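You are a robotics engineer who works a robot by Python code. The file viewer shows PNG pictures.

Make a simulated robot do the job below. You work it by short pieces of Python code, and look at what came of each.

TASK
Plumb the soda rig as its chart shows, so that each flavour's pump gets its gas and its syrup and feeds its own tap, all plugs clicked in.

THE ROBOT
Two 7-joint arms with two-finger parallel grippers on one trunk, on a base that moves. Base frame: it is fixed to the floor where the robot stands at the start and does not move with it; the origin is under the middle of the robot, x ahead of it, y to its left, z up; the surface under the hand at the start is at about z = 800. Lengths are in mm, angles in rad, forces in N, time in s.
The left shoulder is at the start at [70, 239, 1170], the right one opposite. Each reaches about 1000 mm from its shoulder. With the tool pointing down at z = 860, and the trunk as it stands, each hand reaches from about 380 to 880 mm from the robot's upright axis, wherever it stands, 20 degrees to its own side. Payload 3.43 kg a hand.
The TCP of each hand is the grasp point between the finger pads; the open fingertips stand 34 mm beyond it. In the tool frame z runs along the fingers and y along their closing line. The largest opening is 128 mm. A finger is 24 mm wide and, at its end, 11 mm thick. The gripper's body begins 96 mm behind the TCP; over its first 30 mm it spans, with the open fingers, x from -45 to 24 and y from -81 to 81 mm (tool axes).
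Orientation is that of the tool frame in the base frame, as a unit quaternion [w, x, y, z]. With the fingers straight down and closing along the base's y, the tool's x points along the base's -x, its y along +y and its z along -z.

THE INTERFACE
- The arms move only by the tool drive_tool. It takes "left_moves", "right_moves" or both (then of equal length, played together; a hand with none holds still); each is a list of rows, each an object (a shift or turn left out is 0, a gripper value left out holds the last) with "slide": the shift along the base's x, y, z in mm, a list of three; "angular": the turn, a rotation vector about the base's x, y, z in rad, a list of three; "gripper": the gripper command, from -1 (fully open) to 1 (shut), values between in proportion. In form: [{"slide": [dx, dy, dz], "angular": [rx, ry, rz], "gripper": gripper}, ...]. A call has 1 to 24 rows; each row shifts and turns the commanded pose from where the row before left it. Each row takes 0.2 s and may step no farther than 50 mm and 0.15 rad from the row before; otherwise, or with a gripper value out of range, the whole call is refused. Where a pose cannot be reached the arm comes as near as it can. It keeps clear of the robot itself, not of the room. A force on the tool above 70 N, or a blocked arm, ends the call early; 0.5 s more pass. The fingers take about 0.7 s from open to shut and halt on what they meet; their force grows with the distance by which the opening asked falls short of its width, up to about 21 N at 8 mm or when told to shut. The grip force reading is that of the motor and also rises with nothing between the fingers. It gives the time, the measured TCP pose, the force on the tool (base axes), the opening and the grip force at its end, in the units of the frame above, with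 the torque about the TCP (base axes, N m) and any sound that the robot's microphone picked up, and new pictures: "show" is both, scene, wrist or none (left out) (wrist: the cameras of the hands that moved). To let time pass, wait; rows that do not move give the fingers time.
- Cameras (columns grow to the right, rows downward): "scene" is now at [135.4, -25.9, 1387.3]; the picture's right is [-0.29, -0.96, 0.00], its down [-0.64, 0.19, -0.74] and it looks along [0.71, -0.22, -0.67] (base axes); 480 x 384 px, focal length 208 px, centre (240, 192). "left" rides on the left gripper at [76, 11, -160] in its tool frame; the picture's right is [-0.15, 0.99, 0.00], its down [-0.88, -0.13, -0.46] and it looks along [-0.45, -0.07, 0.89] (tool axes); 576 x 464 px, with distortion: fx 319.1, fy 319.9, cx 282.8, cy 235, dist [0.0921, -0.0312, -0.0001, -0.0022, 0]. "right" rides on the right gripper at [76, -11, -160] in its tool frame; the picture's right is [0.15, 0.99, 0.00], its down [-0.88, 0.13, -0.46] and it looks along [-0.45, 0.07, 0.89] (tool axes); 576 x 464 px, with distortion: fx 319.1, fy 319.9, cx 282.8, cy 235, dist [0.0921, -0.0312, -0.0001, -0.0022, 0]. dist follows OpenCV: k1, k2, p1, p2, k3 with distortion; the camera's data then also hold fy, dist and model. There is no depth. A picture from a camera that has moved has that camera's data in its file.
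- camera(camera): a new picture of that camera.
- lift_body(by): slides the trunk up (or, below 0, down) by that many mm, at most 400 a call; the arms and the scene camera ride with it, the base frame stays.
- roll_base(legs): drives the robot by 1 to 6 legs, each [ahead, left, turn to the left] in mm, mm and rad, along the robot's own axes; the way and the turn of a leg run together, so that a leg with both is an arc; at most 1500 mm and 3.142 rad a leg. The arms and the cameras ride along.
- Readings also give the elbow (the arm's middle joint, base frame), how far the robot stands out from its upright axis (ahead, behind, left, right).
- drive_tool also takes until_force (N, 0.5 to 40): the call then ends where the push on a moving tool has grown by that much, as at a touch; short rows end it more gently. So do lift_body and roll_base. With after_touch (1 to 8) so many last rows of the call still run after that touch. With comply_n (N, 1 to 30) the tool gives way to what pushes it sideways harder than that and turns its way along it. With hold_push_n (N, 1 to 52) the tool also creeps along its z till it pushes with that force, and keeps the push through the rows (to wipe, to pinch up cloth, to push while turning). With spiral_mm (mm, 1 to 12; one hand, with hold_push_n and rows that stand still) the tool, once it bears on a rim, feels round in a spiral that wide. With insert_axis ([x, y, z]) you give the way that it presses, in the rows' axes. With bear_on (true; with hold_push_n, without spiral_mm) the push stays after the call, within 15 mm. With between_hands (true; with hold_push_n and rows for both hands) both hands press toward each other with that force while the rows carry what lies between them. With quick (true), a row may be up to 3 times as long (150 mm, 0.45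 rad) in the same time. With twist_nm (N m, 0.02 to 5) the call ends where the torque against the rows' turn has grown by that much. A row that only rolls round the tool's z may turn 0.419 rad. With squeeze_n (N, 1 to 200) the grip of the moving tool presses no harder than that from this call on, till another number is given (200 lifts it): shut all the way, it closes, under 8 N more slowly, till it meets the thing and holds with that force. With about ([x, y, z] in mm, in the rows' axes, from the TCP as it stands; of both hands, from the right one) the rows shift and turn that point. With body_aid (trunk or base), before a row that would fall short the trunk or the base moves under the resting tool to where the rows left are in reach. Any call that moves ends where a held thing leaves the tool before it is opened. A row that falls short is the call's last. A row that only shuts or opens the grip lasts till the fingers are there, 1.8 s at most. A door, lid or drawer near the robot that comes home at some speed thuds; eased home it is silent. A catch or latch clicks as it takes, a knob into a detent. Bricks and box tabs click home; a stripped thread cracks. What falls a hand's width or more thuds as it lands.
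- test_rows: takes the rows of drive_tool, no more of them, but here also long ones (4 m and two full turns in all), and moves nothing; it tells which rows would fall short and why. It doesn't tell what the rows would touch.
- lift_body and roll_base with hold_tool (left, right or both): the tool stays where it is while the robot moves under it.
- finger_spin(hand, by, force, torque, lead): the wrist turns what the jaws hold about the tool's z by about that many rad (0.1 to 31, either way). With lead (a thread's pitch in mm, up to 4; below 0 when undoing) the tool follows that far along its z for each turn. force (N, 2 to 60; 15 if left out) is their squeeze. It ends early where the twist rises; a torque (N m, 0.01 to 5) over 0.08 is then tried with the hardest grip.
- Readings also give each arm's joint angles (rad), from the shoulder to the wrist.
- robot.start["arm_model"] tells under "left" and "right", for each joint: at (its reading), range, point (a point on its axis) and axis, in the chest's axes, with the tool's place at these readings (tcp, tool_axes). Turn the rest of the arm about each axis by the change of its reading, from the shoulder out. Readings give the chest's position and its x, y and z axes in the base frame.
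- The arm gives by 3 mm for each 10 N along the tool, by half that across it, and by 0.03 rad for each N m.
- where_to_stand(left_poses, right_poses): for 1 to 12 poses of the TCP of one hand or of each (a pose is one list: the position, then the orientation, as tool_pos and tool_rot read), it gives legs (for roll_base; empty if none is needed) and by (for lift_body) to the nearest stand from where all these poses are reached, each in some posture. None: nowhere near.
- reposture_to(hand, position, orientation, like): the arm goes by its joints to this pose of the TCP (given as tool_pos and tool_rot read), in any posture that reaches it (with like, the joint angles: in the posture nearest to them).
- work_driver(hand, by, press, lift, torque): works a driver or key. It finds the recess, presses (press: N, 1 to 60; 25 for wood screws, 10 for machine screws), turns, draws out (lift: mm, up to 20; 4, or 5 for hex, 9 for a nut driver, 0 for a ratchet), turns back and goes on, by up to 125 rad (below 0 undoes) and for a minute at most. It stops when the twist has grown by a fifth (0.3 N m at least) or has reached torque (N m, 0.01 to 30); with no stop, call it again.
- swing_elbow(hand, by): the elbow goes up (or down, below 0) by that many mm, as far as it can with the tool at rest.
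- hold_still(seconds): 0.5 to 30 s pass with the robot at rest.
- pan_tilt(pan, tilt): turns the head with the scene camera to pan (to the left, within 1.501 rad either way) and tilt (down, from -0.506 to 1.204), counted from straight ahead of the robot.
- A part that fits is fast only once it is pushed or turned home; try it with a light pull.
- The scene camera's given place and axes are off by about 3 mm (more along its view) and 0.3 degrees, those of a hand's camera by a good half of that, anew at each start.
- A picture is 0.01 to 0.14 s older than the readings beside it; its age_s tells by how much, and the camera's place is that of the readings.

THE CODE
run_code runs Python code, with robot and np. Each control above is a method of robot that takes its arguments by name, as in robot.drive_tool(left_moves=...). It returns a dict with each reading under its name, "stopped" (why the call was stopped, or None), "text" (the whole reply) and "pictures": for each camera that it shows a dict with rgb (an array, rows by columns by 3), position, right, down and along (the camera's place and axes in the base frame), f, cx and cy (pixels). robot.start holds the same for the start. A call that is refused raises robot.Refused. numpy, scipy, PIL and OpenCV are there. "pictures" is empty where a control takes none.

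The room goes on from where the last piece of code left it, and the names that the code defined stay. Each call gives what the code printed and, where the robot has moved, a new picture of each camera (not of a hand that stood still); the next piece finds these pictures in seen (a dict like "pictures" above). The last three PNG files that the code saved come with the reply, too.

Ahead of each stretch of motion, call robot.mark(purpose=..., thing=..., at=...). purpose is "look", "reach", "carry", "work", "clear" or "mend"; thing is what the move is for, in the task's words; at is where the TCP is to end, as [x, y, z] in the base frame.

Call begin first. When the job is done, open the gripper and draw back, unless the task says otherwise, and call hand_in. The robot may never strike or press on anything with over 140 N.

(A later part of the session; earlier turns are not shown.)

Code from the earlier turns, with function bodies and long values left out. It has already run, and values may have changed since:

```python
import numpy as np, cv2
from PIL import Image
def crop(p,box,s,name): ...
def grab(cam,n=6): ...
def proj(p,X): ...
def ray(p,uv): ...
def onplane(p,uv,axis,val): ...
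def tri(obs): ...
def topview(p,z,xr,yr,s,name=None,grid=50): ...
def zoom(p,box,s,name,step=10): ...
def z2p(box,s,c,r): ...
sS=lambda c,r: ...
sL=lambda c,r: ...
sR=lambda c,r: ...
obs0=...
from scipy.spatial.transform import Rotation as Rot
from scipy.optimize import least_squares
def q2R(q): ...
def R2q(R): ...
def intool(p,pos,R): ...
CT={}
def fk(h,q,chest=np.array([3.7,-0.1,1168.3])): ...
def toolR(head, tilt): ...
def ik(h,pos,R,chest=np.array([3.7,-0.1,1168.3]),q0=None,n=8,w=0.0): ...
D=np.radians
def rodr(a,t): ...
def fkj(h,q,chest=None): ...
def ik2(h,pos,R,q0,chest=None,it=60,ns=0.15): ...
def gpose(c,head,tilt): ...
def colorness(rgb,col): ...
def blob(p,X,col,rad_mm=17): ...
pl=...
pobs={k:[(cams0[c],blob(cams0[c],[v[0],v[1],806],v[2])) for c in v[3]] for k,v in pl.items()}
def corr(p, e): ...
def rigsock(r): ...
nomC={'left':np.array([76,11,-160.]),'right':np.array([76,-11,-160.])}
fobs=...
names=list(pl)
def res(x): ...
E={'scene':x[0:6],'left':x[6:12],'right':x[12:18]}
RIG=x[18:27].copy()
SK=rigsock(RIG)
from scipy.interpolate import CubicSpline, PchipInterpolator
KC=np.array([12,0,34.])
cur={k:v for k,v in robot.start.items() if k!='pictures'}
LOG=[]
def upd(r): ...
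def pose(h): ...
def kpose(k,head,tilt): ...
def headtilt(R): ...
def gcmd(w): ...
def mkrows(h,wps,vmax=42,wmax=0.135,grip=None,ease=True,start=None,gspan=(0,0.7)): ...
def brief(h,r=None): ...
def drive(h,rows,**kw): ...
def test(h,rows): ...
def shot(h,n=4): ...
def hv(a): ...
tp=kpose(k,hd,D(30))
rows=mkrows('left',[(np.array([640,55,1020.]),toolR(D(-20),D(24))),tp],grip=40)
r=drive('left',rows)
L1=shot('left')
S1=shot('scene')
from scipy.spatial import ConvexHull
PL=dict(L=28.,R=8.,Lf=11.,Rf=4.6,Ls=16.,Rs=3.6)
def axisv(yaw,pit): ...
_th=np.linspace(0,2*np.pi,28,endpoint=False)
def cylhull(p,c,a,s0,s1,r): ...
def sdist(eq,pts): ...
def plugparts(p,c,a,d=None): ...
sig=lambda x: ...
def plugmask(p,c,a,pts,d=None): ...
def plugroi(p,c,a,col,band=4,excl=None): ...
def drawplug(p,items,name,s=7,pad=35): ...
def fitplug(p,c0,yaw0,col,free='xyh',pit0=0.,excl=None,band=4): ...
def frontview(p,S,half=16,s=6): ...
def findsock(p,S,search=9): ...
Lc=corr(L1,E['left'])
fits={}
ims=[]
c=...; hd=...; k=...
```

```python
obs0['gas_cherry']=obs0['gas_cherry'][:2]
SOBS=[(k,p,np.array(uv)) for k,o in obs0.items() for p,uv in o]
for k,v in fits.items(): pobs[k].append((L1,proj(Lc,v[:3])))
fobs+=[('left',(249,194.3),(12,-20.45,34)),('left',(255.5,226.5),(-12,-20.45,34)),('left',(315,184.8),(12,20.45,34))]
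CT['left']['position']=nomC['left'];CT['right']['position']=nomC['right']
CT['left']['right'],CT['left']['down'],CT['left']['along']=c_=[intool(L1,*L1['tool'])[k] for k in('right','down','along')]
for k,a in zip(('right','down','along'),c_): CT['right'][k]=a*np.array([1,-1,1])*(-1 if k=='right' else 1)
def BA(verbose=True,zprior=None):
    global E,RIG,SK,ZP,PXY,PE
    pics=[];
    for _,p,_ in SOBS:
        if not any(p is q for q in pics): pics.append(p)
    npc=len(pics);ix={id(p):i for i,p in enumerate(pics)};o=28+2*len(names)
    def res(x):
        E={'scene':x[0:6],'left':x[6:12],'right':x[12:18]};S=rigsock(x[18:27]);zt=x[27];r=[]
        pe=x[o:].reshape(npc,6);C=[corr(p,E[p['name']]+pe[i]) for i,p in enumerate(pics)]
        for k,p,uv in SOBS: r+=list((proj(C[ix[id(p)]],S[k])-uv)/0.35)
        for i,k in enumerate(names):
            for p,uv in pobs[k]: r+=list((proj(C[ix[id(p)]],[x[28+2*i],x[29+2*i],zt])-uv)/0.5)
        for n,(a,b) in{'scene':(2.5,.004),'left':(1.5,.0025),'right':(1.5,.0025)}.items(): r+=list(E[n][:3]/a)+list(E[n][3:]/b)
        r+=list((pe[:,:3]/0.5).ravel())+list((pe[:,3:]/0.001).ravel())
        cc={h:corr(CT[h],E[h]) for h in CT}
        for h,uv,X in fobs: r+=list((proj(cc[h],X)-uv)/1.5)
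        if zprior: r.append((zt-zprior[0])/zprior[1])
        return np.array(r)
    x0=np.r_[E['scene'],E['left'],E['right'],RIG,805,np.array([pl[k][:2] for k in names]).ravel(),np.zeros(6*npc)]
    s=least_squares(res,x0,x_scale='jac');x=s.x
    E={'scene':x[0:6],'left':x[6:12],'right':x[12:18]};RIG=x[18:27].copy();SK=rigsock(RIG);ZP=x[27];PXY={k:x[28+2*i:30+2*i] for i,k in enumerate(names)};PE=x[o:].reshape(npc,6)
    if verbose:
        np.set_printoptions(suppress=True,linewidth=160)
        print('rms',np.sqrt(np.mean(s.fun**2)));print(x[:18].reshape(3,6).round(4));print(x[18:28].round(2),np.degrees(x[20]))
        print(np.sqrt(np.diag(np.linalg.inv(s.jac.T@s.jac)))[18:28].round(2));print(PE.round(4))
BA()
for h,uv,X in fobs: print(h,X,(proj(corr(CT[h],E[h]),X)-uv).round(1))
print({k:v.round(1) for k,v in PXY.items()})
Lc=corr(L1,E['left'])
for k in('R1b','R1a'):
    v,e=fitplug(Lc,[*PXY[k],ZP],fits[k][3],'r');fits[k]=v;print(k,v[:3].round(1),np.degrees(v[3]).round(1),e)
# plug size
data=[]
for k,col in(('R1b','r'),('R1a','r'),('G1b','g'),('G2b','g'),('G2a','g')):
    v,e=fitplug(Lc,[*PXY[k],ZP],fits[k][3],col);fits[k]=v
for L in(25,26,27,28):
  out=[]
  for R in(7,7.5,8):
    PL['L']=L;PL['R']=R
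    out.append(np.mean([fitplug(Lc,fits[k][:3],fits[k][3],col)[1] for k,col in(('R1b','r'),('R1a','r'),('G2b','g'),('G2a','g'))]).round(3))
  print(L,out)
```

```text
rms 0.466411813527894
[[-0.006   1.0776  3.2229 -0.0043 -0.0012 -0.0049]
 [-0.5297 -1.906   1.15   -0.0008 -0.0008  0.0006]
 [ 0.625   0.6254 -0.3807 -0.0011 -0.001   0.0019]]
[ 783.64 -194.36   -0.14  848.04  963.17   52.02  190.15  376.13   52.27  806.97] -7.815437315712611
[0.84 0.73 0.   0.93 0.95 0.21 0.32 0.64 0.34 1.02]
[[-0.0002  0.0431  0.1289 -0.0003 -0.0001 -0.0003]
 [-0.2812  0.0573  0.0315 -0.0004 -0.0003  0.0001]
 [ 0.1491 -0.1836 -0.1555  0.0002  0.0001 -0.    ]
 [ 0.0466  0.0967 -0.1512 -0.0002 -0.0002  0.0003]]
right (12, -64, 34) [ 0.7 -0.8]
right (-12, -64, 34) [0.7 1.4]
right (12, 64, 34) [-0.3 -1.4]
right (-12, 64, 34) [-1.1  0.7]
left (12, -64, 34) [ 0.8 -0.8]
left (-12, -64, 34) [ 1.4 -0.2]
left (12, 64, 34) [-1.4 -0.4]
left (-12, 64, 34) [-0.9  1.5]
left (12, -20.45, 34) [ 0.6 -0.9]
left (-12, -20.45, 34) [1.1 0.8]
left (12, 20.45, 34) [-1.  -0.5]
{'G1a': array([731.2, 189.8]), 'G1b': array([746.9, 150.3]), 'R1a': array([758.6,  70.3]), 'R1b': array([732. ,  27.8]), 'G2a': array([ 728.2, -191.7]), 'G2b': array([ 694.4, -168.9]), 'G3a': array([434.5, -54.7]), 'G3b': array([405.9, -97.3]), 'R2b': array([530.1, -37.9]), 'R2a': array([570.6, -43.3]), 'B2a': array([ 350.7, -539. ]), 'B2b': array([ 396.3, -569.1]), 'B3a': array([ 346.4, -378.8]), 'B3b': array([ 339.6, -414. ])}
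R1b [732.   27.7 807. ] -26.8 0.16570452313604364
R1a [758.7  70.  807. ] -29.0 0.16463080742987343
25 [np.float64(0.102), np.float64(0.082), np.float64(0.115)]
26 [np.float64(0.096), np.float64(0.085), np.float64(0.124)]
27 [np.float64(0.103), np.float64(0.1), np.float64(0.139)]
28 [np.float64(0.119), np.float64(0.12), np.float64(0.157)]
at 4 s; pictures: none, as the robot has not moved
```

```python
PL.update(L=26.,R=7.5,Lf=10.,Rf=4.5,Ls=15.,Rs=3.5)
v,e=fitplug(Lc,[*PXY['R1b'],807.3],fits['R1b'][3],'r');print(v,np.degrees(v[3]),e)
BACK=11.3
hd=v[3];k=v[:3]-BACK*hv(hd);k[2]=804
tp=kpose(k,hd,D(30))
robot.mark(purpose='reach',thing='red hose plug',at=[float(x) for x in tp[0]-[0,0,3]])
drive('left',mkrows('left',[tp],vmax=16,grip=32))
r=drive('left',[{'slide':[0,0,-1.5]}]*5+[{'slide':[0,0,0.8]}],until_force=2.5,after_touch=1)
print(r['text'][:400])
L2=shot('left');Lc2=corr(L2,E['left'])
v2,e=fitplug(Lc2,v[:3],v[3],'r');print(v2,np.degrees(v2[3]),e)
p,R=pose('left');print('plug in tool',(R.T@(v2[:3]-p)).round(1))
drawplug(Lc2,[(v2[:3],axisv(v2[3],0))],'a.png',s=6,pad=60)
```

```text
[731.5470597   27.98039427 807.3         -0.46617945   0.        ] -26.710114697222448 0.09699714108442409
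left t=5.6 tcp=[715.3  36.  839.7] corner=[721.1  33.1 804.2] head=-26.8 tilt=29.8 roll=0.1 F=[0.0, 0.6, -0.7] open=32.3 gf=0.1 q=[ 1.49  0.43 -1.78  1.66 -2.1   0.99 -2.18] stopped=None
   extra {"left joints allow a turn about the tool's z of": [1.222, -6.109]}
left t=7.5 tcp=[715.4  34.9 836.7] corner=[721.2  32.  801.2] head=-26.8 tilt=29.8 roll=0.1 F=[-0.2, 1.5, 1.4] open=32.3 gf=0.0 q=[ 1.49  0.43 -1.79  1.65 -2.1   0.98 -2.18] stopped=stopped in row 6 (left hand): the force on the tool changed by as much as was asked; the commanded pose now lies on the row's line, as far along as the tool got
   extra {"left joints allow a turn about the tool's z of": [1.222, -6.109], 'stopped in row 6 (left hand)': "the force on the tool changed by as much as was asked; the commanded pose now lies on the row's line, as far along as the tool got"}
time_s: 7.5
left_tool_pos: [715.4, 34.9, 836.7]
left_tool_rot: [0.25, 0.224, 0.94, -0.059]
left_ft_force: [-0.2, 1.5, 1.4]
left_torque: [0.0, -0.01, -0.06]
left_opening: 32.3
left_gripper_force: 0.0
left_joint angles: [1.487, 0.426, -1.787, 1.651, -2.105, 0.984, -2.185]
left_elbow: [470.4, 386.9, 1129.3]
right_tool_pos: [434.2, -292.0, 1292.9]
right_tool_rot: [-0.001, 0.0, 1.0, 0.002]
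right_ft_for
[730.04534566  28.02951147 807.3         -0.47752929   0.        ] -27.360413139566617 0.11155193504483649
plug in tool [ 0.6  0.4 33.5]
at 7 s; pictures: scene, left, a.png
```

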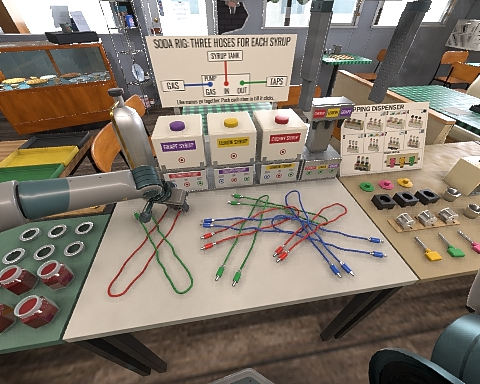

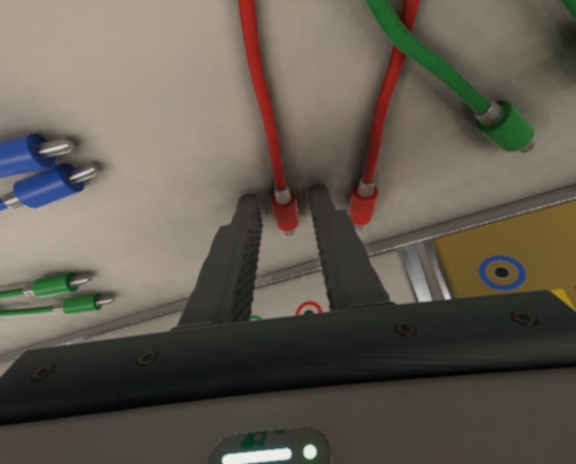

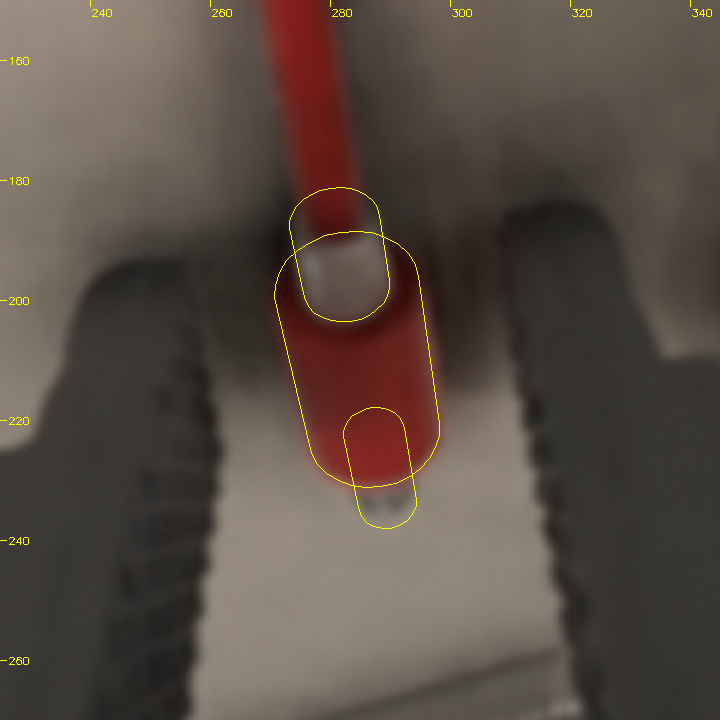

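```python
r=drive('left',[{'gripper':1}])
L3=shot('left');Lc3=corr(L3,E['left'])
v3,e=fitplug(Lc3,[*v2[:2],808.3],v2[3],'r');print(v3,np.degrees(v3[3]),e)
def camT(p):
    """picture p with its camera in the tool frame"""
    q=corr(CT[p['name']],E[p['name']]);q['rgb']=p['rgb'];return q
def camtool(p):
    """tool pose that follows from the picture's given camera pose"""
    c=CT[p['name']];B=lambda q:(lambda U,S,V:U@V)(*np.linalg.svd(np.stack([q['right'],q['down'],q['along']],1)))
    R=B(p)@B(c).T;return p['position']-R@c['position'],R
for P_ in(L1,L2,L3):
    p,R=camtool(P_);print((p-P_['tool'][0]).round(2),cv2.Rodrigues(R@P_['tool'][1].T)[0].ravel().round(4))
p,R=camtool(L3);print('plug in tool',(R.T@(v3[:3]-p)).round(1),(R.T@axisv(v3[3],0)).round(3))
drawplug(Lc3,[(v3[:3],axisv(v3[3],0))],'a.png',s=6,pad=60)
```

```text
left t=8.0 tcp=[713.8  34.  836. ] corner=[719.6  31.1 800.5] head=-26.8 tilt=29.8 roll=0.1 F=[-0.4, -0.4, -0.4] open=14.4 gf=20.6 q=[ 1.49  0.42 -1.79  1.65 -2.11  0.99 -2.18] stopped=None
   extra {'left_mean force': [0.06, 0.12, 0.49], 'right_mean force': [0.06, 0.19, 0.26], "left joints allow a turn about the tool's z of": [1.222, -6.109]}
[729.43433347  27.1870109  808.3         -0.49425984   0.        ] -28.319002881647148 0.12207398790596796
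[-0.32  0.23 -0.69] [0. 0. 0.]
[-2.69  1.8  -1.21] [ 0.0007  0.     -0.0025]
[-0.53  1.62 -0.97] [ 0.0017  0.0015 -0.0023]
plug in tool [-2.6 -0.2 32.2] [-0.869 -0.024  0.495]
at 8 s; pictures: scene, left, a.png
```

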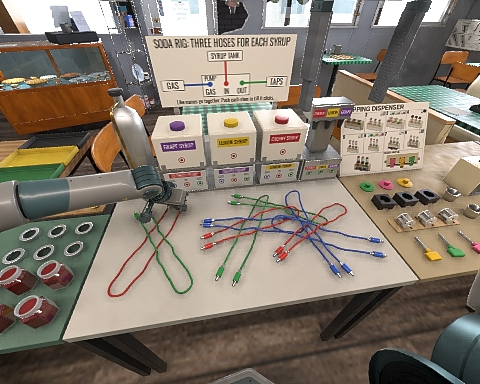

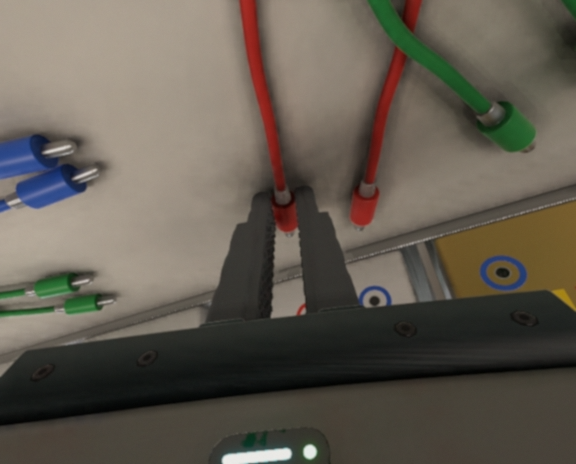

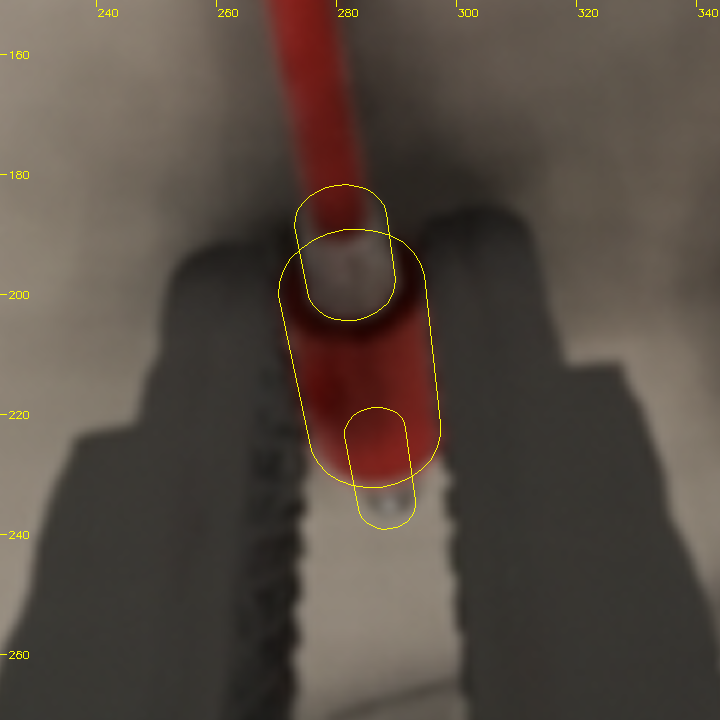

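```python
def moved(p,R,t):
    q=dict(p);q['position']=R@p['position']+t
    for k in('right','down','along'): q[k]=R@p[k]
    return q
def camK(p,tilt):
    R=toolR(0,tilt);return moved(camT(p),R,-R@KC)
HELD={}
def inhand(p,col,tilt,h0=7.5):
    v,e=fitplug(camK(p,tilt),[BACK,0,h0],0,col);print('in hand (from corner):',v[:3].round(2),'yaw',np.degrees(v[3]).round(1),'fit',round(e,3));return v
v=inhand(L3,'r',D(29.8));HELD['left']=dict(v=v,tilt=D(29.8),col='r')
def plugpose(h,c,head,pit=0):
    """tool pose that puts the held plug's centre at c, pointing along head"""
    H=HELD[h];v=H['v'];Rk=Rot.from_euler('z',head).as_matrix()@Rot.from_euler('y',-pit).as_matrix()@Rot.from_euler('y',v[4]).as_matrix()@Rot.from_euler('z',-H.get('yaw',0)).as_matrix()
    R=Rk@toolR(0,H['tilt']);return np.asarray(c,float)-Rk@v[:3]-R@KC,R
def prepose(h,name,gap=12,dz=0): 
    n=hv(RIG[2]);return plugpose(h,SK[name]-n*(28+gap)+[0,0,dz],RIG[2])
tp=prepose('left','cherry_in')
w1=plugpose('left',[735,24,840],D(-24))
robot.mark(purpose='carry',thing='red hose plug to cherry pump IN',at=[float(x) for x in tp[0]])
drive('left',mkrows('left',[w1,tp],vmax=16))
L4=shot('left')
zoom(L4,(200,140,400,320),6,'a.png',20)
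```

```text
in hand (from corner): [13.49 -0.35  7.5 ] yaw -1.3 fit 0.115
left t=9.9 tcp=[749.6   2.9 875.2] corner=[756.1   1.8 839.8] head=-7.8 tilt=30.0 roll=-0.3 F=[-0.3, 0.3, -0.3] open=14.4 gf=20.9 q=[ 1.53  0.27 -1.74  1.51 -2.1   1.18 -1.89] stopped=None
   extra {"left joints allow a turn about the tool's z of": [1.222, -5.585]}
at 10 s; pictures: scene, left, a.png
```

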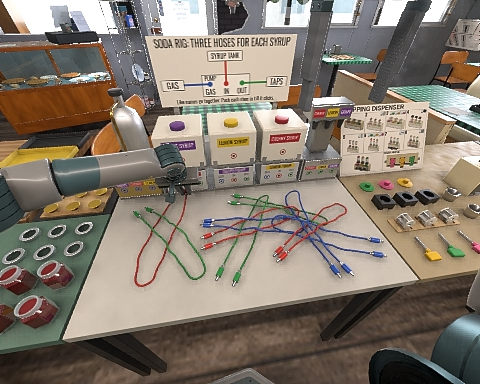

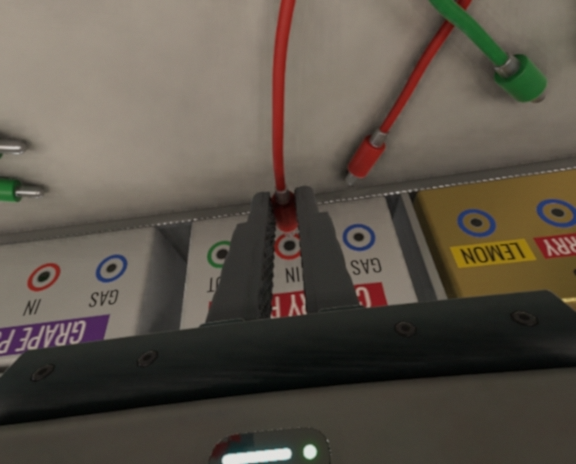

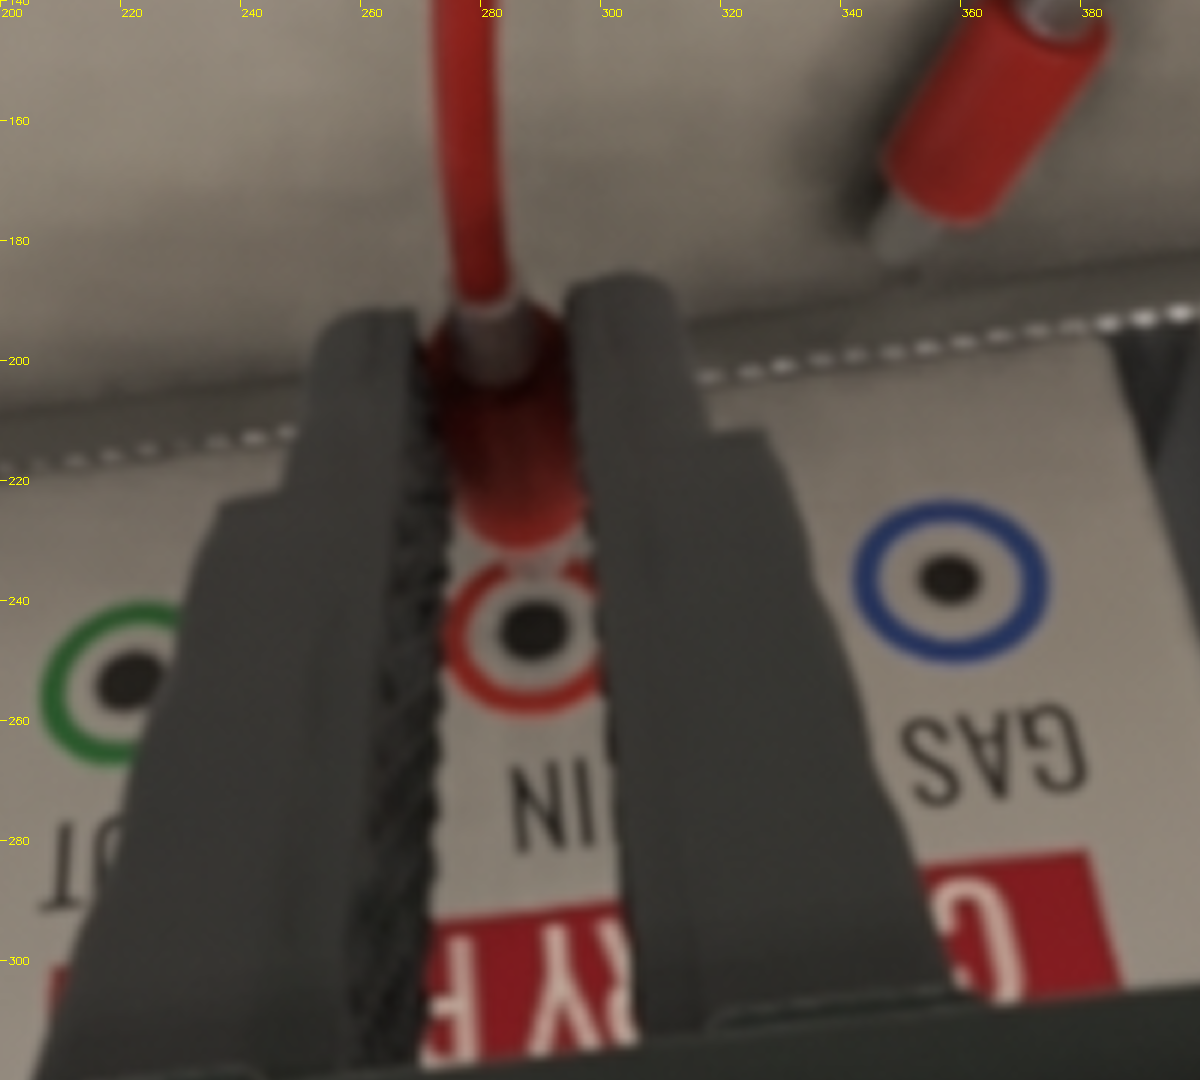

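```python
def sockok(p,uv,S):
    n=hv(RIG[2]);d=ray(p,uv);X=p['position']+d*((S-p['position'])@n)/(d@n)
    im,_,A,B=frontview(p,X,13,4);g=im.astype(float).mean(2);r=np.hypot(A,B)
    core=g[r<2].mean();ring=g[(r>5.6)&(r<7.2)];return core/np.median(ring),np.percentile(ring,3)/np.median(ring),X
USED=set()
def detect(p,keys=None,search=6):
    pc=corr(p,E[p['name']]);out={}
    for k in keys or SK:
        if k in USED: continue
        S=SK[k]
        if (S-pc['position'])@pc['along']<80: continue
        uv=proj(pc,S)
        if not(14<uv[0]<562 and 14<uv[1]<450): continue
        with np.errstate(all='ignore'): u=findsock(pc,S,search)
        if not np.all(np.isfinite(u)): continue
        a,b,X=sockok(pc,u,S)
        if a<0.55 and b>0.62: out[k]=u
    return out
def locate(p,det):
    pc=corr(p,E[p['name']])
    def f(e):
        q=corr(pc,e);return np.r_[np.concatenate([(proj(q,SK[k])-u)/0.3 for k,u in det.items()]+[np.zeros(0)]),e[:3]/0.9,e[3:]/0.0015]
    s=least_squares(f,np.zeros(6),x_scale=[1,1,1,.003,.003,.003],loss='soft_l1',f_scale=2);q=corr(pc,s.x)
    print('  sockets',{k:(proj(q,SK[k])-u).round(1).tolist() for k,u in det.items()},'shift',s.x[:3].round(1));return q
def Bm(q): return np.stack([q['right'],q['down'],q['along']],1)
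def plugworld(q,h,p):
    H=HELD[h];ck=camK(p,H['tilt']);R=Bm(q)@Bm(ck).T;t=q['position']-R@ck['position'];v=H['v']
    return R@v[:3]+t,R@axisv(H.get('yaw',0),v[4])
def align(h,name,p,show='a.png'):
    det=detect(p);q=locate(p,det);c,a=plugworld(q,h,p);n=hv(RIG[2]);V=hv(RIG[2]+np.pi/2)
    S=SK[name]
    if name in det: d=ray(q,det[name]);S=q['position']+d*((S-q['position'])@n)/(d@n)
    tip=c+28*a;off=np.array([(S-tip)@n,(S-tip)@V,(S-tip)[2]])
    print(f'  {name}: gap {off[0]:.1f}, need left {off[1]:.1f}, up {off[2]:.1f}; plug yaw {np.degrees(np.arctan2(a@V,a@n)):.1f} pitch {np.degrees(np.arcsin(a[2])):.1f}')
    if show: drawplug(q,[(c,a)],show,s=6,pad=60)
    return off,det,a
det=detect(L4);print(det.keys())
SOBS+=[(k,L4,u) for k,u in det.items()]
BA(zprior=(808,0.7))
v=inhand(L3,'r',D(29.8));HELD['left']['v']=v
inhand(L4,'r',D(29.8))
off,det,a=align('left','cherry_in',L4)
```

```text
dict_keys(['cherry_gas', 'cherry_in', 'grape_gas', 'grape_in', 'gas_cherry', 'gas_lemon'])
rms 0.4585777351549823
[[-0.1671  0.8685  3.1833 -0.0041 -0.0012 -0.0048]
 [-0.6113 -1.8071  0.7351 -0.0008 -0.0005  0.0007]
 [ 0.6106  0.6151 -0.53   -0.0013 -0.0007  0.002 ]]
[ 783.53 -194.14   -0.14  848.61  963.69   52.01  190.08  375.84   52.03  807.65] -7.83030114961605
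[0.68 0.58 0.   0.58 0.71 0.16 0.27 0.51 0.25 0.55]
[[-0.0067  0.0347  0.1273 -0.0003 -0.0001 -0.0003]
 [-0.2889  0.074   0.097  -0.0004 -0.0004  0.0001]
 [ 0.2235  0.0257 -0.2017 -0.      0.0001  0.    ]
 [ 0.088   0.1186 -0.1798 -0.0002 -0.0001  0.0004]
 [-0.076  -0.0844 -0.1008  0.0001  0.0002  0.    ]]
in hand (from corner): [13.63 -0.36  7.5 ] yaw -1.3 fit 0.114
in hand (from corner): [13.58 -0.35  7.5 ] yaw -0.7 fit 0.134
  sockets {'cherry_gas': [0.0, -0.0], 'cherry_in': [-0.1, 0.1], 'grape_gas': [-0.0, -0.0], 'grape_in': [0.1, -0.0], 'gas_cherry': [0.1, -0.1], 'gas_lemon': [-0.1, 0.0]} shift [-0.2 -0.1 -0.1]
  cherry_in: gap 12.3, need left -1.7, up 1.3; plug yaw -0.1 pitch 0.3
at 10 s; pictures: a.png
```

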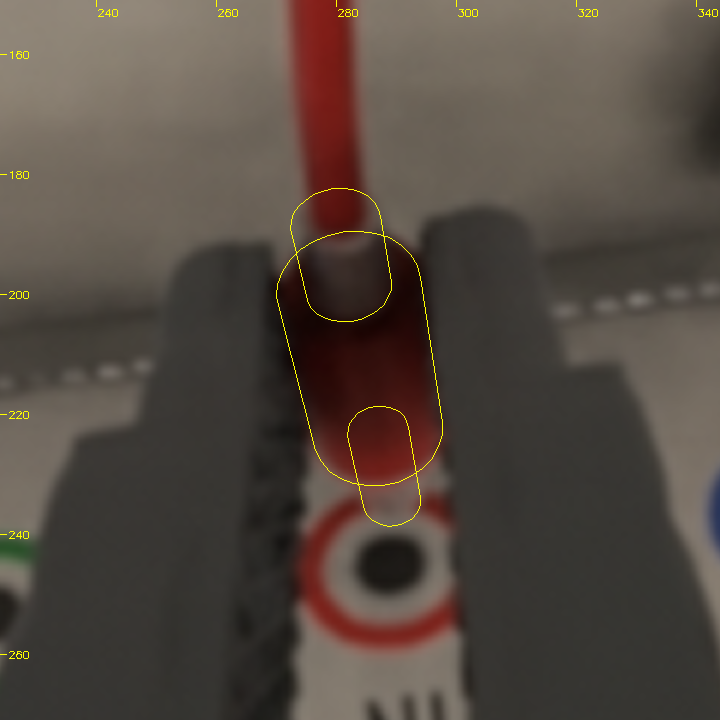

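```python
n=hv(RIG[2]);V=hv(RIG[2]+np.pi/2);Z=np.array([0,0,1.])
def row(v,**k): return dict(slide=[float(x) for x in v],**k)
p_pre=pose('left')[0]
robot.mark(purpose='work',thing='red hose plug into cherry pump IN',at=[float(x) for x in p_pre+n*(off[0]+15)])
lat=V*off[1]+Z*off[2]
rows=[row(n*4+lat*0.6),row(n*4+lat*0.4)]+[row(n*3)]*8
r=drive('left',rows,until_force=14)
print(r['text'][:300]);print('travel',(pose('left')[0]-p_pre)@n)
L5=shot('left');inhand(L5,'r',D(29.8));o,_,_=align('left','cherry_in',L5)
```

```text
left t=12.6 tcp=[778.2  -3.7 877.2] corner=[784.3  -4.5 841.7] head=-7.7 tilt=29.3 roll=-0.0 F=[-10.8, 1.7, 1.9] open=14.3 gf=20.8 q=[ 1.52  0.22 -1.73  1.36 -2.05  1.15 -1.99] stopped=None
   extra {"left joints allow a turn about the tool's z of": [1.047, -5.585], 'heard': 'snap'}
time_s: 12.6
left_tool_pos: [778.2, -3.7, 877.2]
left_tool_rot: [0.252, 0.065, 0.965, -0.017]
left_ft_force: [-10.8, 1.7, 1.9]
left_torque: [0.05, 0.25, -0.03]
left_opening: 14.3
left_gripper_force: 20.8
left_joint angles: [1.525, 0.223, -1.73, 1.365, -2.054, 1.148, -1.988]
left_elbow: [494.5, 304.5
travel 29.23251234373534
in hand (from corner): [14.95 -0.58  7.5 ] yaw -1.9 fit 0.302
  sockets {'cherry_gas': [0.2, -0.1], 'cherry_out': [-0.0, 0.0], 'grape_gas': [0.0, 0.0], 'grape_in': [0.0, 0.1], 'gas_lemon': [-0.1, -0.1]} shift [ 0.4 -0.5  0.2]
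  cherry_in: gap -15.7, need left 0.4, up 0.6; plug yaw 0.1 pitch -0.5
at 13 s; pictures: scene, left, a.png
```

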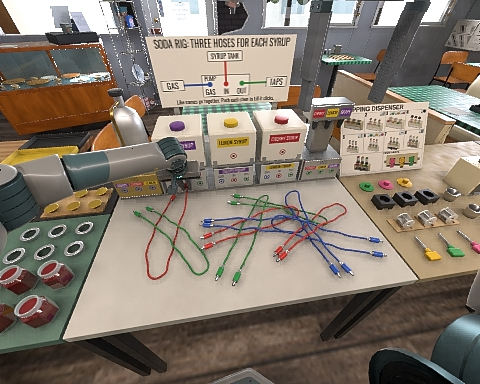

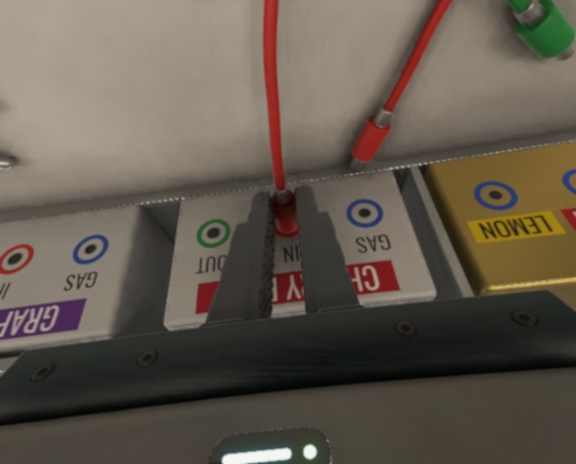

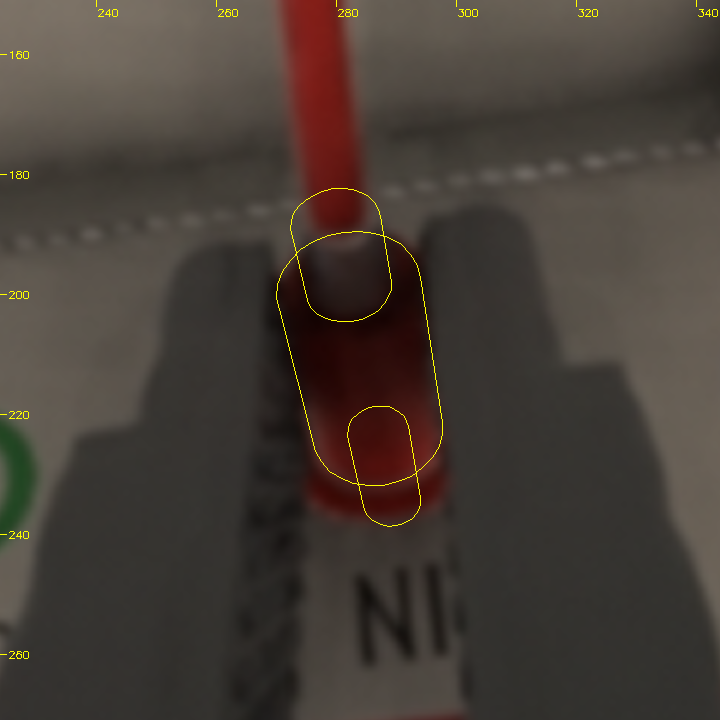

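```python
robot.mark(purpose='work',thing='light pull on the red plug',at=[float(x) for x in pose('left')[0]-n*1.5])
r=drive('left',[row(-n*2.2),row(-n*2.0)])
L6=shot('left');o,_,_=align('left','cherry_in',L6)
```

```text
left t=14.0 tcp=[777.9  -3.5 876.8] corner=[784.5  -4.5 841.4] head=-7.9 tilt=30.1 roll=-0.1 F=[2.9, -3.3, -0.3] open=14.3 gf=20.8 q=[ 1.52  0.23 -1.73  1.39 -2.08  1.14 -1.97] stopped=None
   extra {"left joints allow a turn about the tool's z of": [1.047, -5.585]}
  sockets {'cherry_gas': [0.1, -0.0], 'cherry_out': [-0.1, 0.1], 'grape_gas': [0.0, -0.0], 'grape_in': [0.1, -0.0], 'gas_lemon': [-0.1, 0.0]} shift [ 0.3 -0.5  1.3]
  cherry_in: gap -15.7, need left 0.4, up 0.3; plug yaw -0.0 pitch 0.3
at 14 s; pictures: scene, a.png
```

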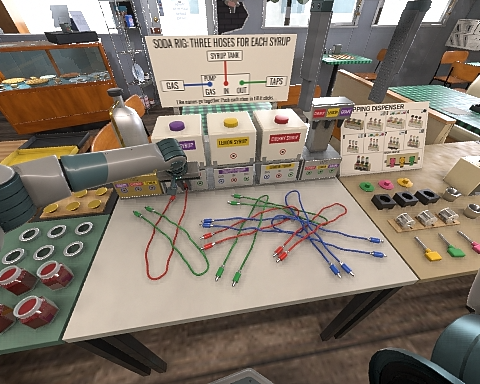

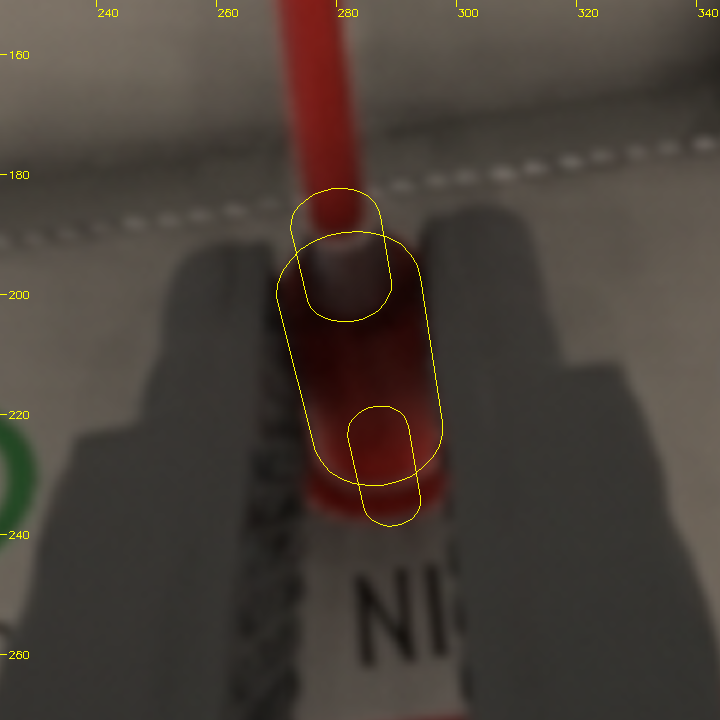

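```python
USED.add('cherry_in')
def scene(n=4):
    p=shot('scene',n);return corr(p,E['scene'])
Sc=scene()
topview(Sc,807.5,(280,870),(-640,330),1.45,'a.png')
q=corr(L6,E['left'])
v,e=fitplug(q,[*PXY['G1b'],807.6],D(20),'g');print(v,np.degrees(v[3]),e);g1b=v
v,e=fitplug(q,[772,55,807.6],D(-42),'r');print(v,np.degrees(v[3]),e)
drawplug(q,[(v[:3],axisv(v[3],0))],'b.png',s=5,pad=50)
```

```text
[750.81228955 150.07996601 807.6          0.19913828   0.        ] 11.409782808908869 0.41976859493185
[793.23789184  58.94102516 807.6         -0.50369333   0.        ] -28.85950192931944 0.29742507261209467
at 14 s; pictures: a.png, b.png
```

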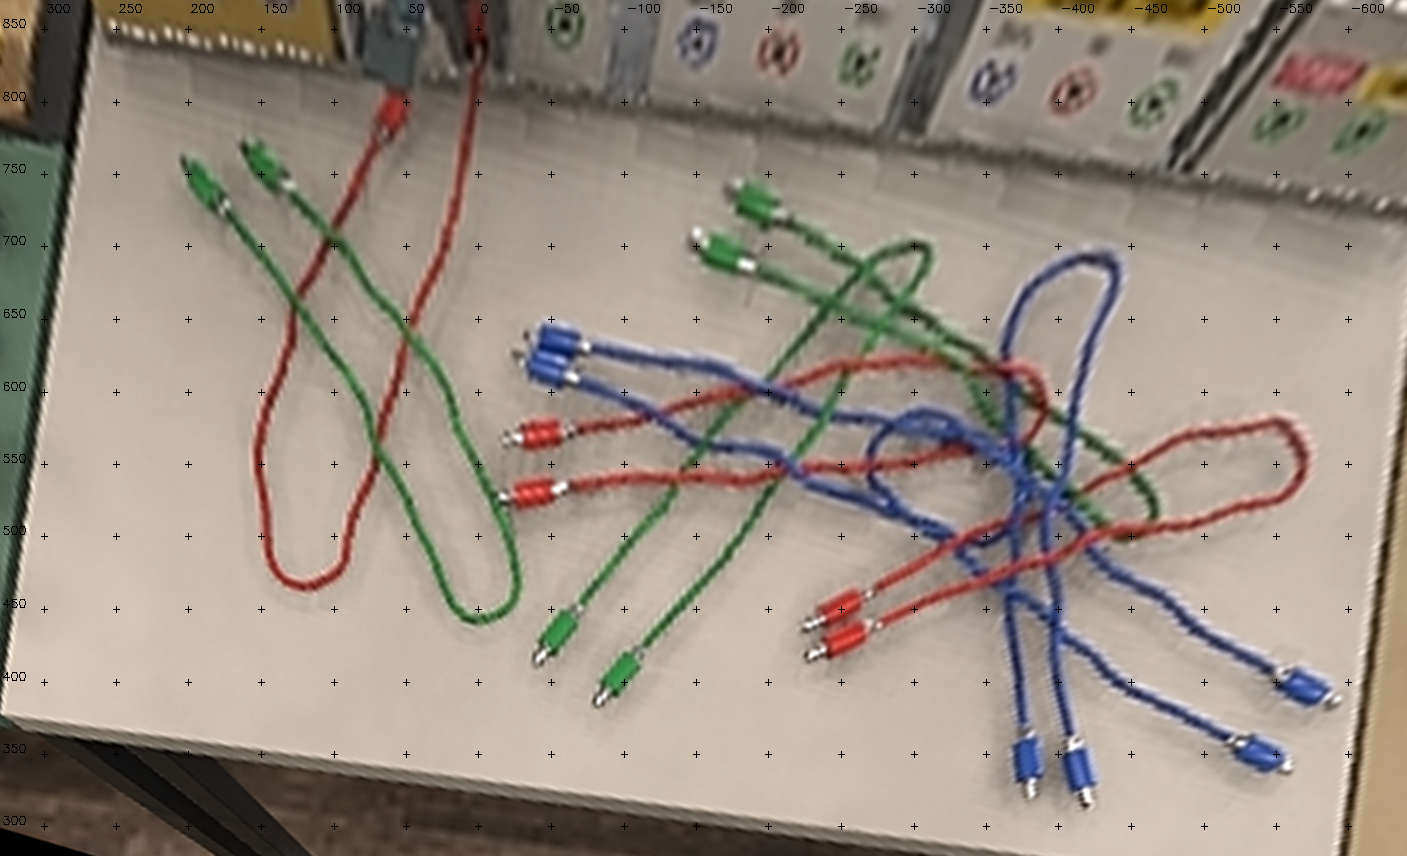

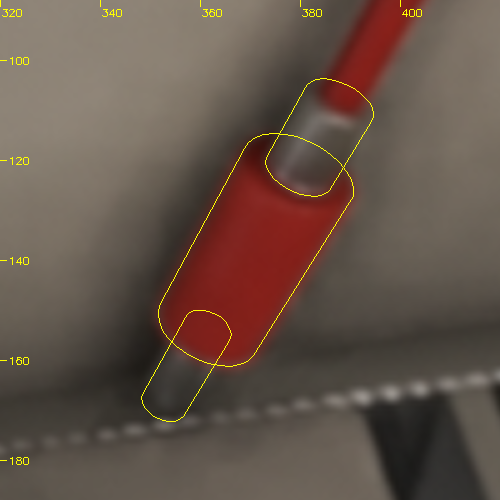

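```python
def release(h,then,w=30,grip=None,vmax=40):
    p,R=pose(h)
    rows=[{'gripper':gcmd(w)}]
    up=(p-R[:,2]*22+Z*14,R)
    cur[h+'_opening']=w
    rr=mkrows(h,[up]+then,vmax=vmax,grip=grip,gspan=(0.35,0.9))
    return rows+rr
tp=kpose([640,70,950],D(25),D(30))
robot.mark(purpose='clear',thing='red hose plug',at=[float(x) for x in tp[0]])
drive('left',release('left',[tp]))
L7=shot('left')
hd=D(66);k=np.r_[PXY['G2b'],846]-BACK*hv(hd)
tp=kpose(k,hd,D(30))
e,m,qg,P=ik2('right',*tp,[1.17,0.75,-1.3,1.58,1.47,-1.08,-0.39]);print(e,m,qg.round(2))
q0=np.array(cur['right_joint angles'])
for s in np.linspace(0,1,11):
    p,R,P,_=fkj('right',q0+(qg-q0)*s);print(round(s,1),'tip',(p+34*R[:,2]).round(),'wrist',P[5].round(),'elbow',P[3].round(),'cam',(p+R@[76,-11,-160]).round())
print('left',fkj('left',cur['left_joint angles'])[2].round())
```

```text
left t=17.6 tcp=[633.2  68.3 985. ] corner=[639.1  71.2 949.6] head=25.1 tilt=30.0 roll=0.2 F=[-0.1, -0.2, 0.5] open=29.4 gf=0.1 q=[ 1.7   0.35 -1.67  1.9  -1.95  1.69 -1.17] stopped=None
   extra {"left joints allow a turn about the tool's z of": [1.92, -4.363]}
1.4561792860887975e-15 0.8580814073523504 [ 1.23  0.77 -1.27  1.62  1.52 -1.15 -0.38]
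0.0 tip [ 428. -289. 1264.] wrist [ 426. -289. 1534.] elbow [ 286. -550. 1371.] cam [ 351. -300. 1457.]
0.1 tip [ 416. -184. 1259.] wrist [ 464. -289. 1504.] elbow [ 309. -546. 1349.] cam [ 375. -265. 1447.]
0.2 tip [ 413.  -98. 1299.] wrist [ 499. -289. 1470.] elbow [ 329. -543. 1325.] cam [ 406. -236. 1456.]
0.3 tip [ 443.  -43. 1364.] wrist [ 531. -289. 1432.] elbow [ 347. -539. 1298.] cam [ 455. -222. 1470.]
0.4 tip [ 517.  -24. 1419.] wrist [ 559. -289. 1390.] elbow [ 363. -536. 1269.] cam [ 526. -225. 1471.]
0.5 tip [ 624.  -36. 1432.] wrist [ 584. -289. 1346.] elbow [ 375. -532. 1238.] cam [ 608. -244. 1441.]
0.6 tip [ 736.  -69. 1381.] wrist [ 605. -290. 1298.] elbow [ 384. -529. 1206.] cam [ 682. -270. 1371.]
0.7 tip [ 818. -107. 1269.] wrist [ 621. -290. 1248.] elbow [ 389. -525. 1173.] cam [ 727. -294. 1269.]
0.8 tip [ 841. -139. 1118.] wrist [ 632. -291. 1195.] elbow [ 391. -521. 1139.] cam [ 730. -311. 1155.]
0.9 tip [ 796. -159.  967.] wrist [ 638. -292. 1141.] elbow [ 389. -518. 1104.] cam [ 696. -320. 1054.]
1.0 tip [ 694. -169.  852.] wrist [ 639. -293. 1086.] elbow [ 384. -514. 1070.] cam [ 638. -323.  982.]
left [[  69.  164. 1169.]
 [  69.  241. 1169.]
 [ 189.  284. 1185.]
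 [ 480.  356. 1221.]
 [ 515.  249. 1215.]
 [ 521.   21. 1195.]
 [ 546.   33. 1147.]]
at 18 s; pictures: scene, left
```

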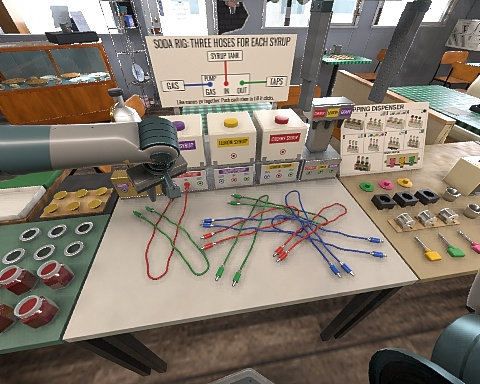

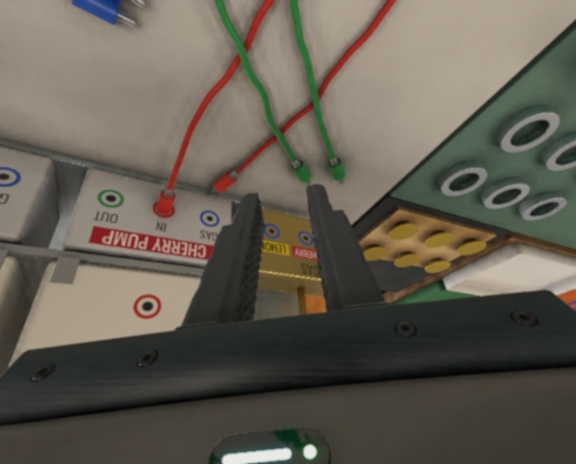

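```python
qm=q0+(qg-q0)*0.42;qm[4]=0.55;qm[5]=-0.2;qm[6]=-1.0
for a,b in((q0,qm),(qm,qg)):
    pa=fkj('right',a)[0];pb=fkj('right',b)[0];u=(pb-pa)/np.linalg.norm(pb-pa)
    for s in np.linspace(0,1,7):
        p,R,P,_=fkj('right',a+(b-a)*s);d=p-pa
        print(round(s,1),'tip',(p+34*R[:,2]).round(),'wrist',P[5].round(),'cam',(p+R@[76,-11,-160]).round(),'off',np.linalg.norm(d-(d@u)*u).round())
pm,Rm,_,_=fkj('right',qm);print(pm,np.degrees(headtilt(Rm)),qm)
print(fkj('right',q0)[0],pose('right')[0],cur['chest position'])
```

```text
0.0 tip [ 428. -289. 1264.] wrist [ 426. -289. 1534.] cam [ 351. -300. 1457.] off 0.0
0.2 tip [ 417. -174. 1272.] wrist [ 453. -289. 1513.] cam [ 367. -261. 1454.] off 92.0
0.3 tip [ 416.  -81. 1329.] wrist [ 478. -289. 1491.] cam [ 389. -229. 1474.] off 162.0
0.5 tip [ 450.  -29. 1412.] wrist [ 502. -289. 1466.] cam [ 432. -216. 1504.] off 194.0
0.7 tip [ 529.  -22. 1482.] wrist [ 525. -289. 1440.] cam [ 497. -224. 1522.] off 178.0
0.8 tip [ 638.  -52. 1503.] wrist [ 545. -289. 1412.] cam [ 574. -251. 1508.] off 110.0
1.0 tip [ 748. -104. 1455.] wrist [ 565. -289. 1382.] cam [ 643. -285. 1456.] off 0.0
0.0 tip [ 748. -104. 1455.] wrist [ 565. -289. 1382.] cam [ 643. -285. 1456.] off 0.0
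0.2 tip [ 803. -128. 1367.] wrist [ 588. -289. 1338.] cam [ 687. -301. 1379.] off 58.0
0.3 tip [ 835. -148. 1261.] wrist [ 607. -290. 1291.] cam [ 713. -314. 1293.] off 96.0
0.5 tip [ 840. -162. 1147.] wrist [ 622. -290. 1242.] cam [ 718. -321. 1204.] off 109.0
0.7 tip [ 816. -169. 1034.] wrist [ 633. -291. 1192.] cam [ 705. -325. 1119.] off 96.0
0.8 tip [ 765. -171.  933.] wrist [ 638. -292. 1139.] cam [ 676. -325. 1044.] off 58.0
1.0 tip [ 694. -169.  852.] wrist [ 639. -293. 1086.] cam [ 638. -323.  982.] off 0.0
[ 724.53438597 -127.40301318 1445.32000252] [-115.81014226 -106.51151303  -49.14330231] [ 1.85537174  0.83813493 -1.39995363  1.76448022  0.55       -0.2        -1.        ]
[ 427.33259619 -289.00376873 1297.82282769] [ 432.8 -290.9 1293.9] [3.4, -1.2, 1167.7]
at 18 s; pictures: none, as the robot has not moved
```

```python
def swing(a,b,pr=False):
    pa=fkj('right',a)[0];pb=fkj('right',b)[0];u=(pb-pa)/np.linalg.norm(pb-pa);mx=0
    for s in np.linspace(0,1,9):
        p,R,P,_=fkj('right',a+(b-a)*s);d=p-pa;o=np.linalg.norm(d-np.clip(d@u,0,np.linalg.norm(pb-pa))*u);mx=max(mx,o)
        if pr: print(round(s,1),'tip',(p+34*R[:,2]).round(),'wrist',P[5].round(),'elbow',P[3].round(),'off',o.round())
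    return mx
for q5,q6 in((0.8,-0.35),(1.1,-0.35),(1.4,-0.4)):
    qm=np.array([1.75,0.95,-1.45,2.05,q5,q6,-0.4]);pm,Rm,_,_=fkj('right',qm)
    print(swing(q0,qm).round(),pm.round(),np.degrees(headtilt(Rm)).round(),np.degrees(np.linalg.norm(cv2.Rodrigues(Rm@tp[1].T)[0])).round())
qm=np.array([1.75,0.95,-1.45,2.05,1.1,-0.35,-0.4]);swing(q0,qm,True)
pm,Rm,_,_=fkj('right',qm)
rows=mkrows('right',[kpose([640,-185,1000],hd,D(38)),tp],start=(pm,Rm))
q=qm.copy();p,R=pm.copy(),Rm.copy()
for r_ in rows:
    p=p+r_['slide'];R=cv2.Rodrigues(np.array(r_['angular']))[0]@R;e,m,q,P=ik2('right',p,R,q,it=12,ns=0.05);print((p+34*R[:,2]).round(),q.round(2),P[3].round())
```

```text
206.0 [ 668. -109. 1291.] [ 50.  89. -78.] 89.0
221.0 [ 655.  -99. 1273.] [ 61.  85. -62.] 76.0
238.0 [ 640.  -92. 1250.] [ 66.  79. -44.] 63.0
0.0 tip [ 428. -289. 1264.] wrist [ 426. -289. 1534.] elbow [ 286. -550. 1371.] off 0.0
0.1 tip [ 398. -196. 1256.] wrist [ 444. -288. 1505.] elbow [ 297. -552. 1354.] off 78.0
0.2 tip [ 370. -116. 1288.] wrist [ 461. -287. 1476.] elbow [ 307. -555. 1336.] off 146.0
0.4 tip [ 367.  -60. 1346.] wrist [ 474. -287. 1446.] elbow [ 316. -557. 1318.] off 196.0
0.5 tip [ 400.  -30. 1407.] wrist [ 486. -286. 1416.] elbow [ 324. -559. 1300.] off 221.0
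0.6 tip [ 468.  -23. 1444.] wrist [ 495. -285. 1385.] elbow [ 330. -561. 1281.] off 215.0
0.8 tip [ 555.  -33. 1435.] wrist [ 502. -285. 1355.] elbow [ 334. -564. 1262.] off 174.0
0.9 tip [ 633.  -51. 1374.] wrist [ 507. -284. 1324.] elbow [ 338. -566. 1243.] off 100.0
1.0 tip [ 676.  -72. 1270.] wrist [ 510. -284. 1293.] elbow [ 340. -568. 1224.] off 0.0
[ 673.  -81. 1262.] [ 1.77  0.97 -1.47  2.06  1.17 -0.38 -0.41] [ 333. -573. 1228.]
[ 668.  -99. 1241.] [ 1.81  1.   -1.51  2.07  1.3  -0.44 -0.43] [ 320. -581. 1234.]
[ 664. -116. 1217.] [ 1.83  1.02 -1.53  2.07  1.42 -0.51 -0.45] [ 311. -587. 1236.]
[ 661. -131. 1192.] [ 1.84  1.04 -1.55  2.06  1.52 -0.59 -0.45] [ 306. -591. 1236.]
[ 657. -144. 1165.] [ 1.83  1.04 -1.56  2.04  1.6  -0.66 -0.44] [ 304. -592. 1233.]
[ 655. -154. 1136.] [ 1.82  1.04 -1.57  2.02  1.66 -0.73 -0.42] [ 306. -592. 1230.]
[ 652. -163. 1106.] [ 1.8   1.03 -1.58  1.99  1.72 -0.79 -0.4 ] [ 310. -590. 1226.]
[ 649. -170. 1074.] [ 1.78  1.02 -1.6   1.95  1.77 -0.85 -0.37] [ 317. -585. 1221.]
[ 647. -174. 1042.] [ 1.75  0.99 -1.61  1.91  1.81 -0.91 -0.35] [ 327. -579. 1215.]
[ 644. -176. 1010.] [ 1.71  0.96 -1.63  1.86  1.86 -0.96 -0.32] [ 339. -571. 1207.]
[ 649. -177.  969.] [ 1.66  0.93 -1.66  1.83  1.81 -0.95 -0.32] [ 349. -563. 1194.]
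[ 662. -176.  930.] [ 1.61  0.89 -1.68  1.78  1.77 -0.93 -0.34] [ 363. -552. 1179.]
[ 678. -174.  892.] [ 1.56  0.84 -1.69  1.71  1.74 -0.92 -0.36] [ 378. -537. 1163.]
[ 689. -171.  865.] [ 1.52  0.8  -1.69  1.65  1.72 -0.91 -0.38] [ 389. -525. 1150.]
[ 694. -169.  852.] [ 1.5   0.79 -1.69  1.62  1.71 -0.91 -0.39] [ 394. -519. 1143.]
at 18 s; pictures: none, as the robot has not moved
```

```python
qm=np.array([1.75,0.97,-1.45,2.03,0.75,-0.45,-0.2]);pm,Rm,_,_=fkj('right',qm);print(swing(q0,qm),pm)
robot.mark(purpose='reach',thing='green hose plug',at=[float(x) for x in tp[0]])
try:
    r=upd(robot.reposture_to(hand='right',position=[float(x) for x in pm],orientation=R2q(Rm),like=[float(x) for x in qm]));brief('right',r)
    rows=mkrows('right',[kpose([640,-185,1000],hd,D(38)),tp],grip=40)
    print(len(rows));t=test('right',rows)
except robot.Refused as ex: print('refused',ex)
```

```text
216.29245337955518 [ 693.99729012 -144.36965643 1284.16681265]
right t=22.5 tcp=[ 694.9 -145.6 1284.8] corner=[ 727.9 -132.3 1279. ] head=47.1 tilt=87.4 roll=-69.0 F=[0.5, -0.1, 0.0] open=127.9 gf=0.1 q=[ 2.14  0.94 -1.95  2.04  0.28 -0.33  0.43] stopped=None
16
test: every row is in reach
at 23 s; pictures: scene, right
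```

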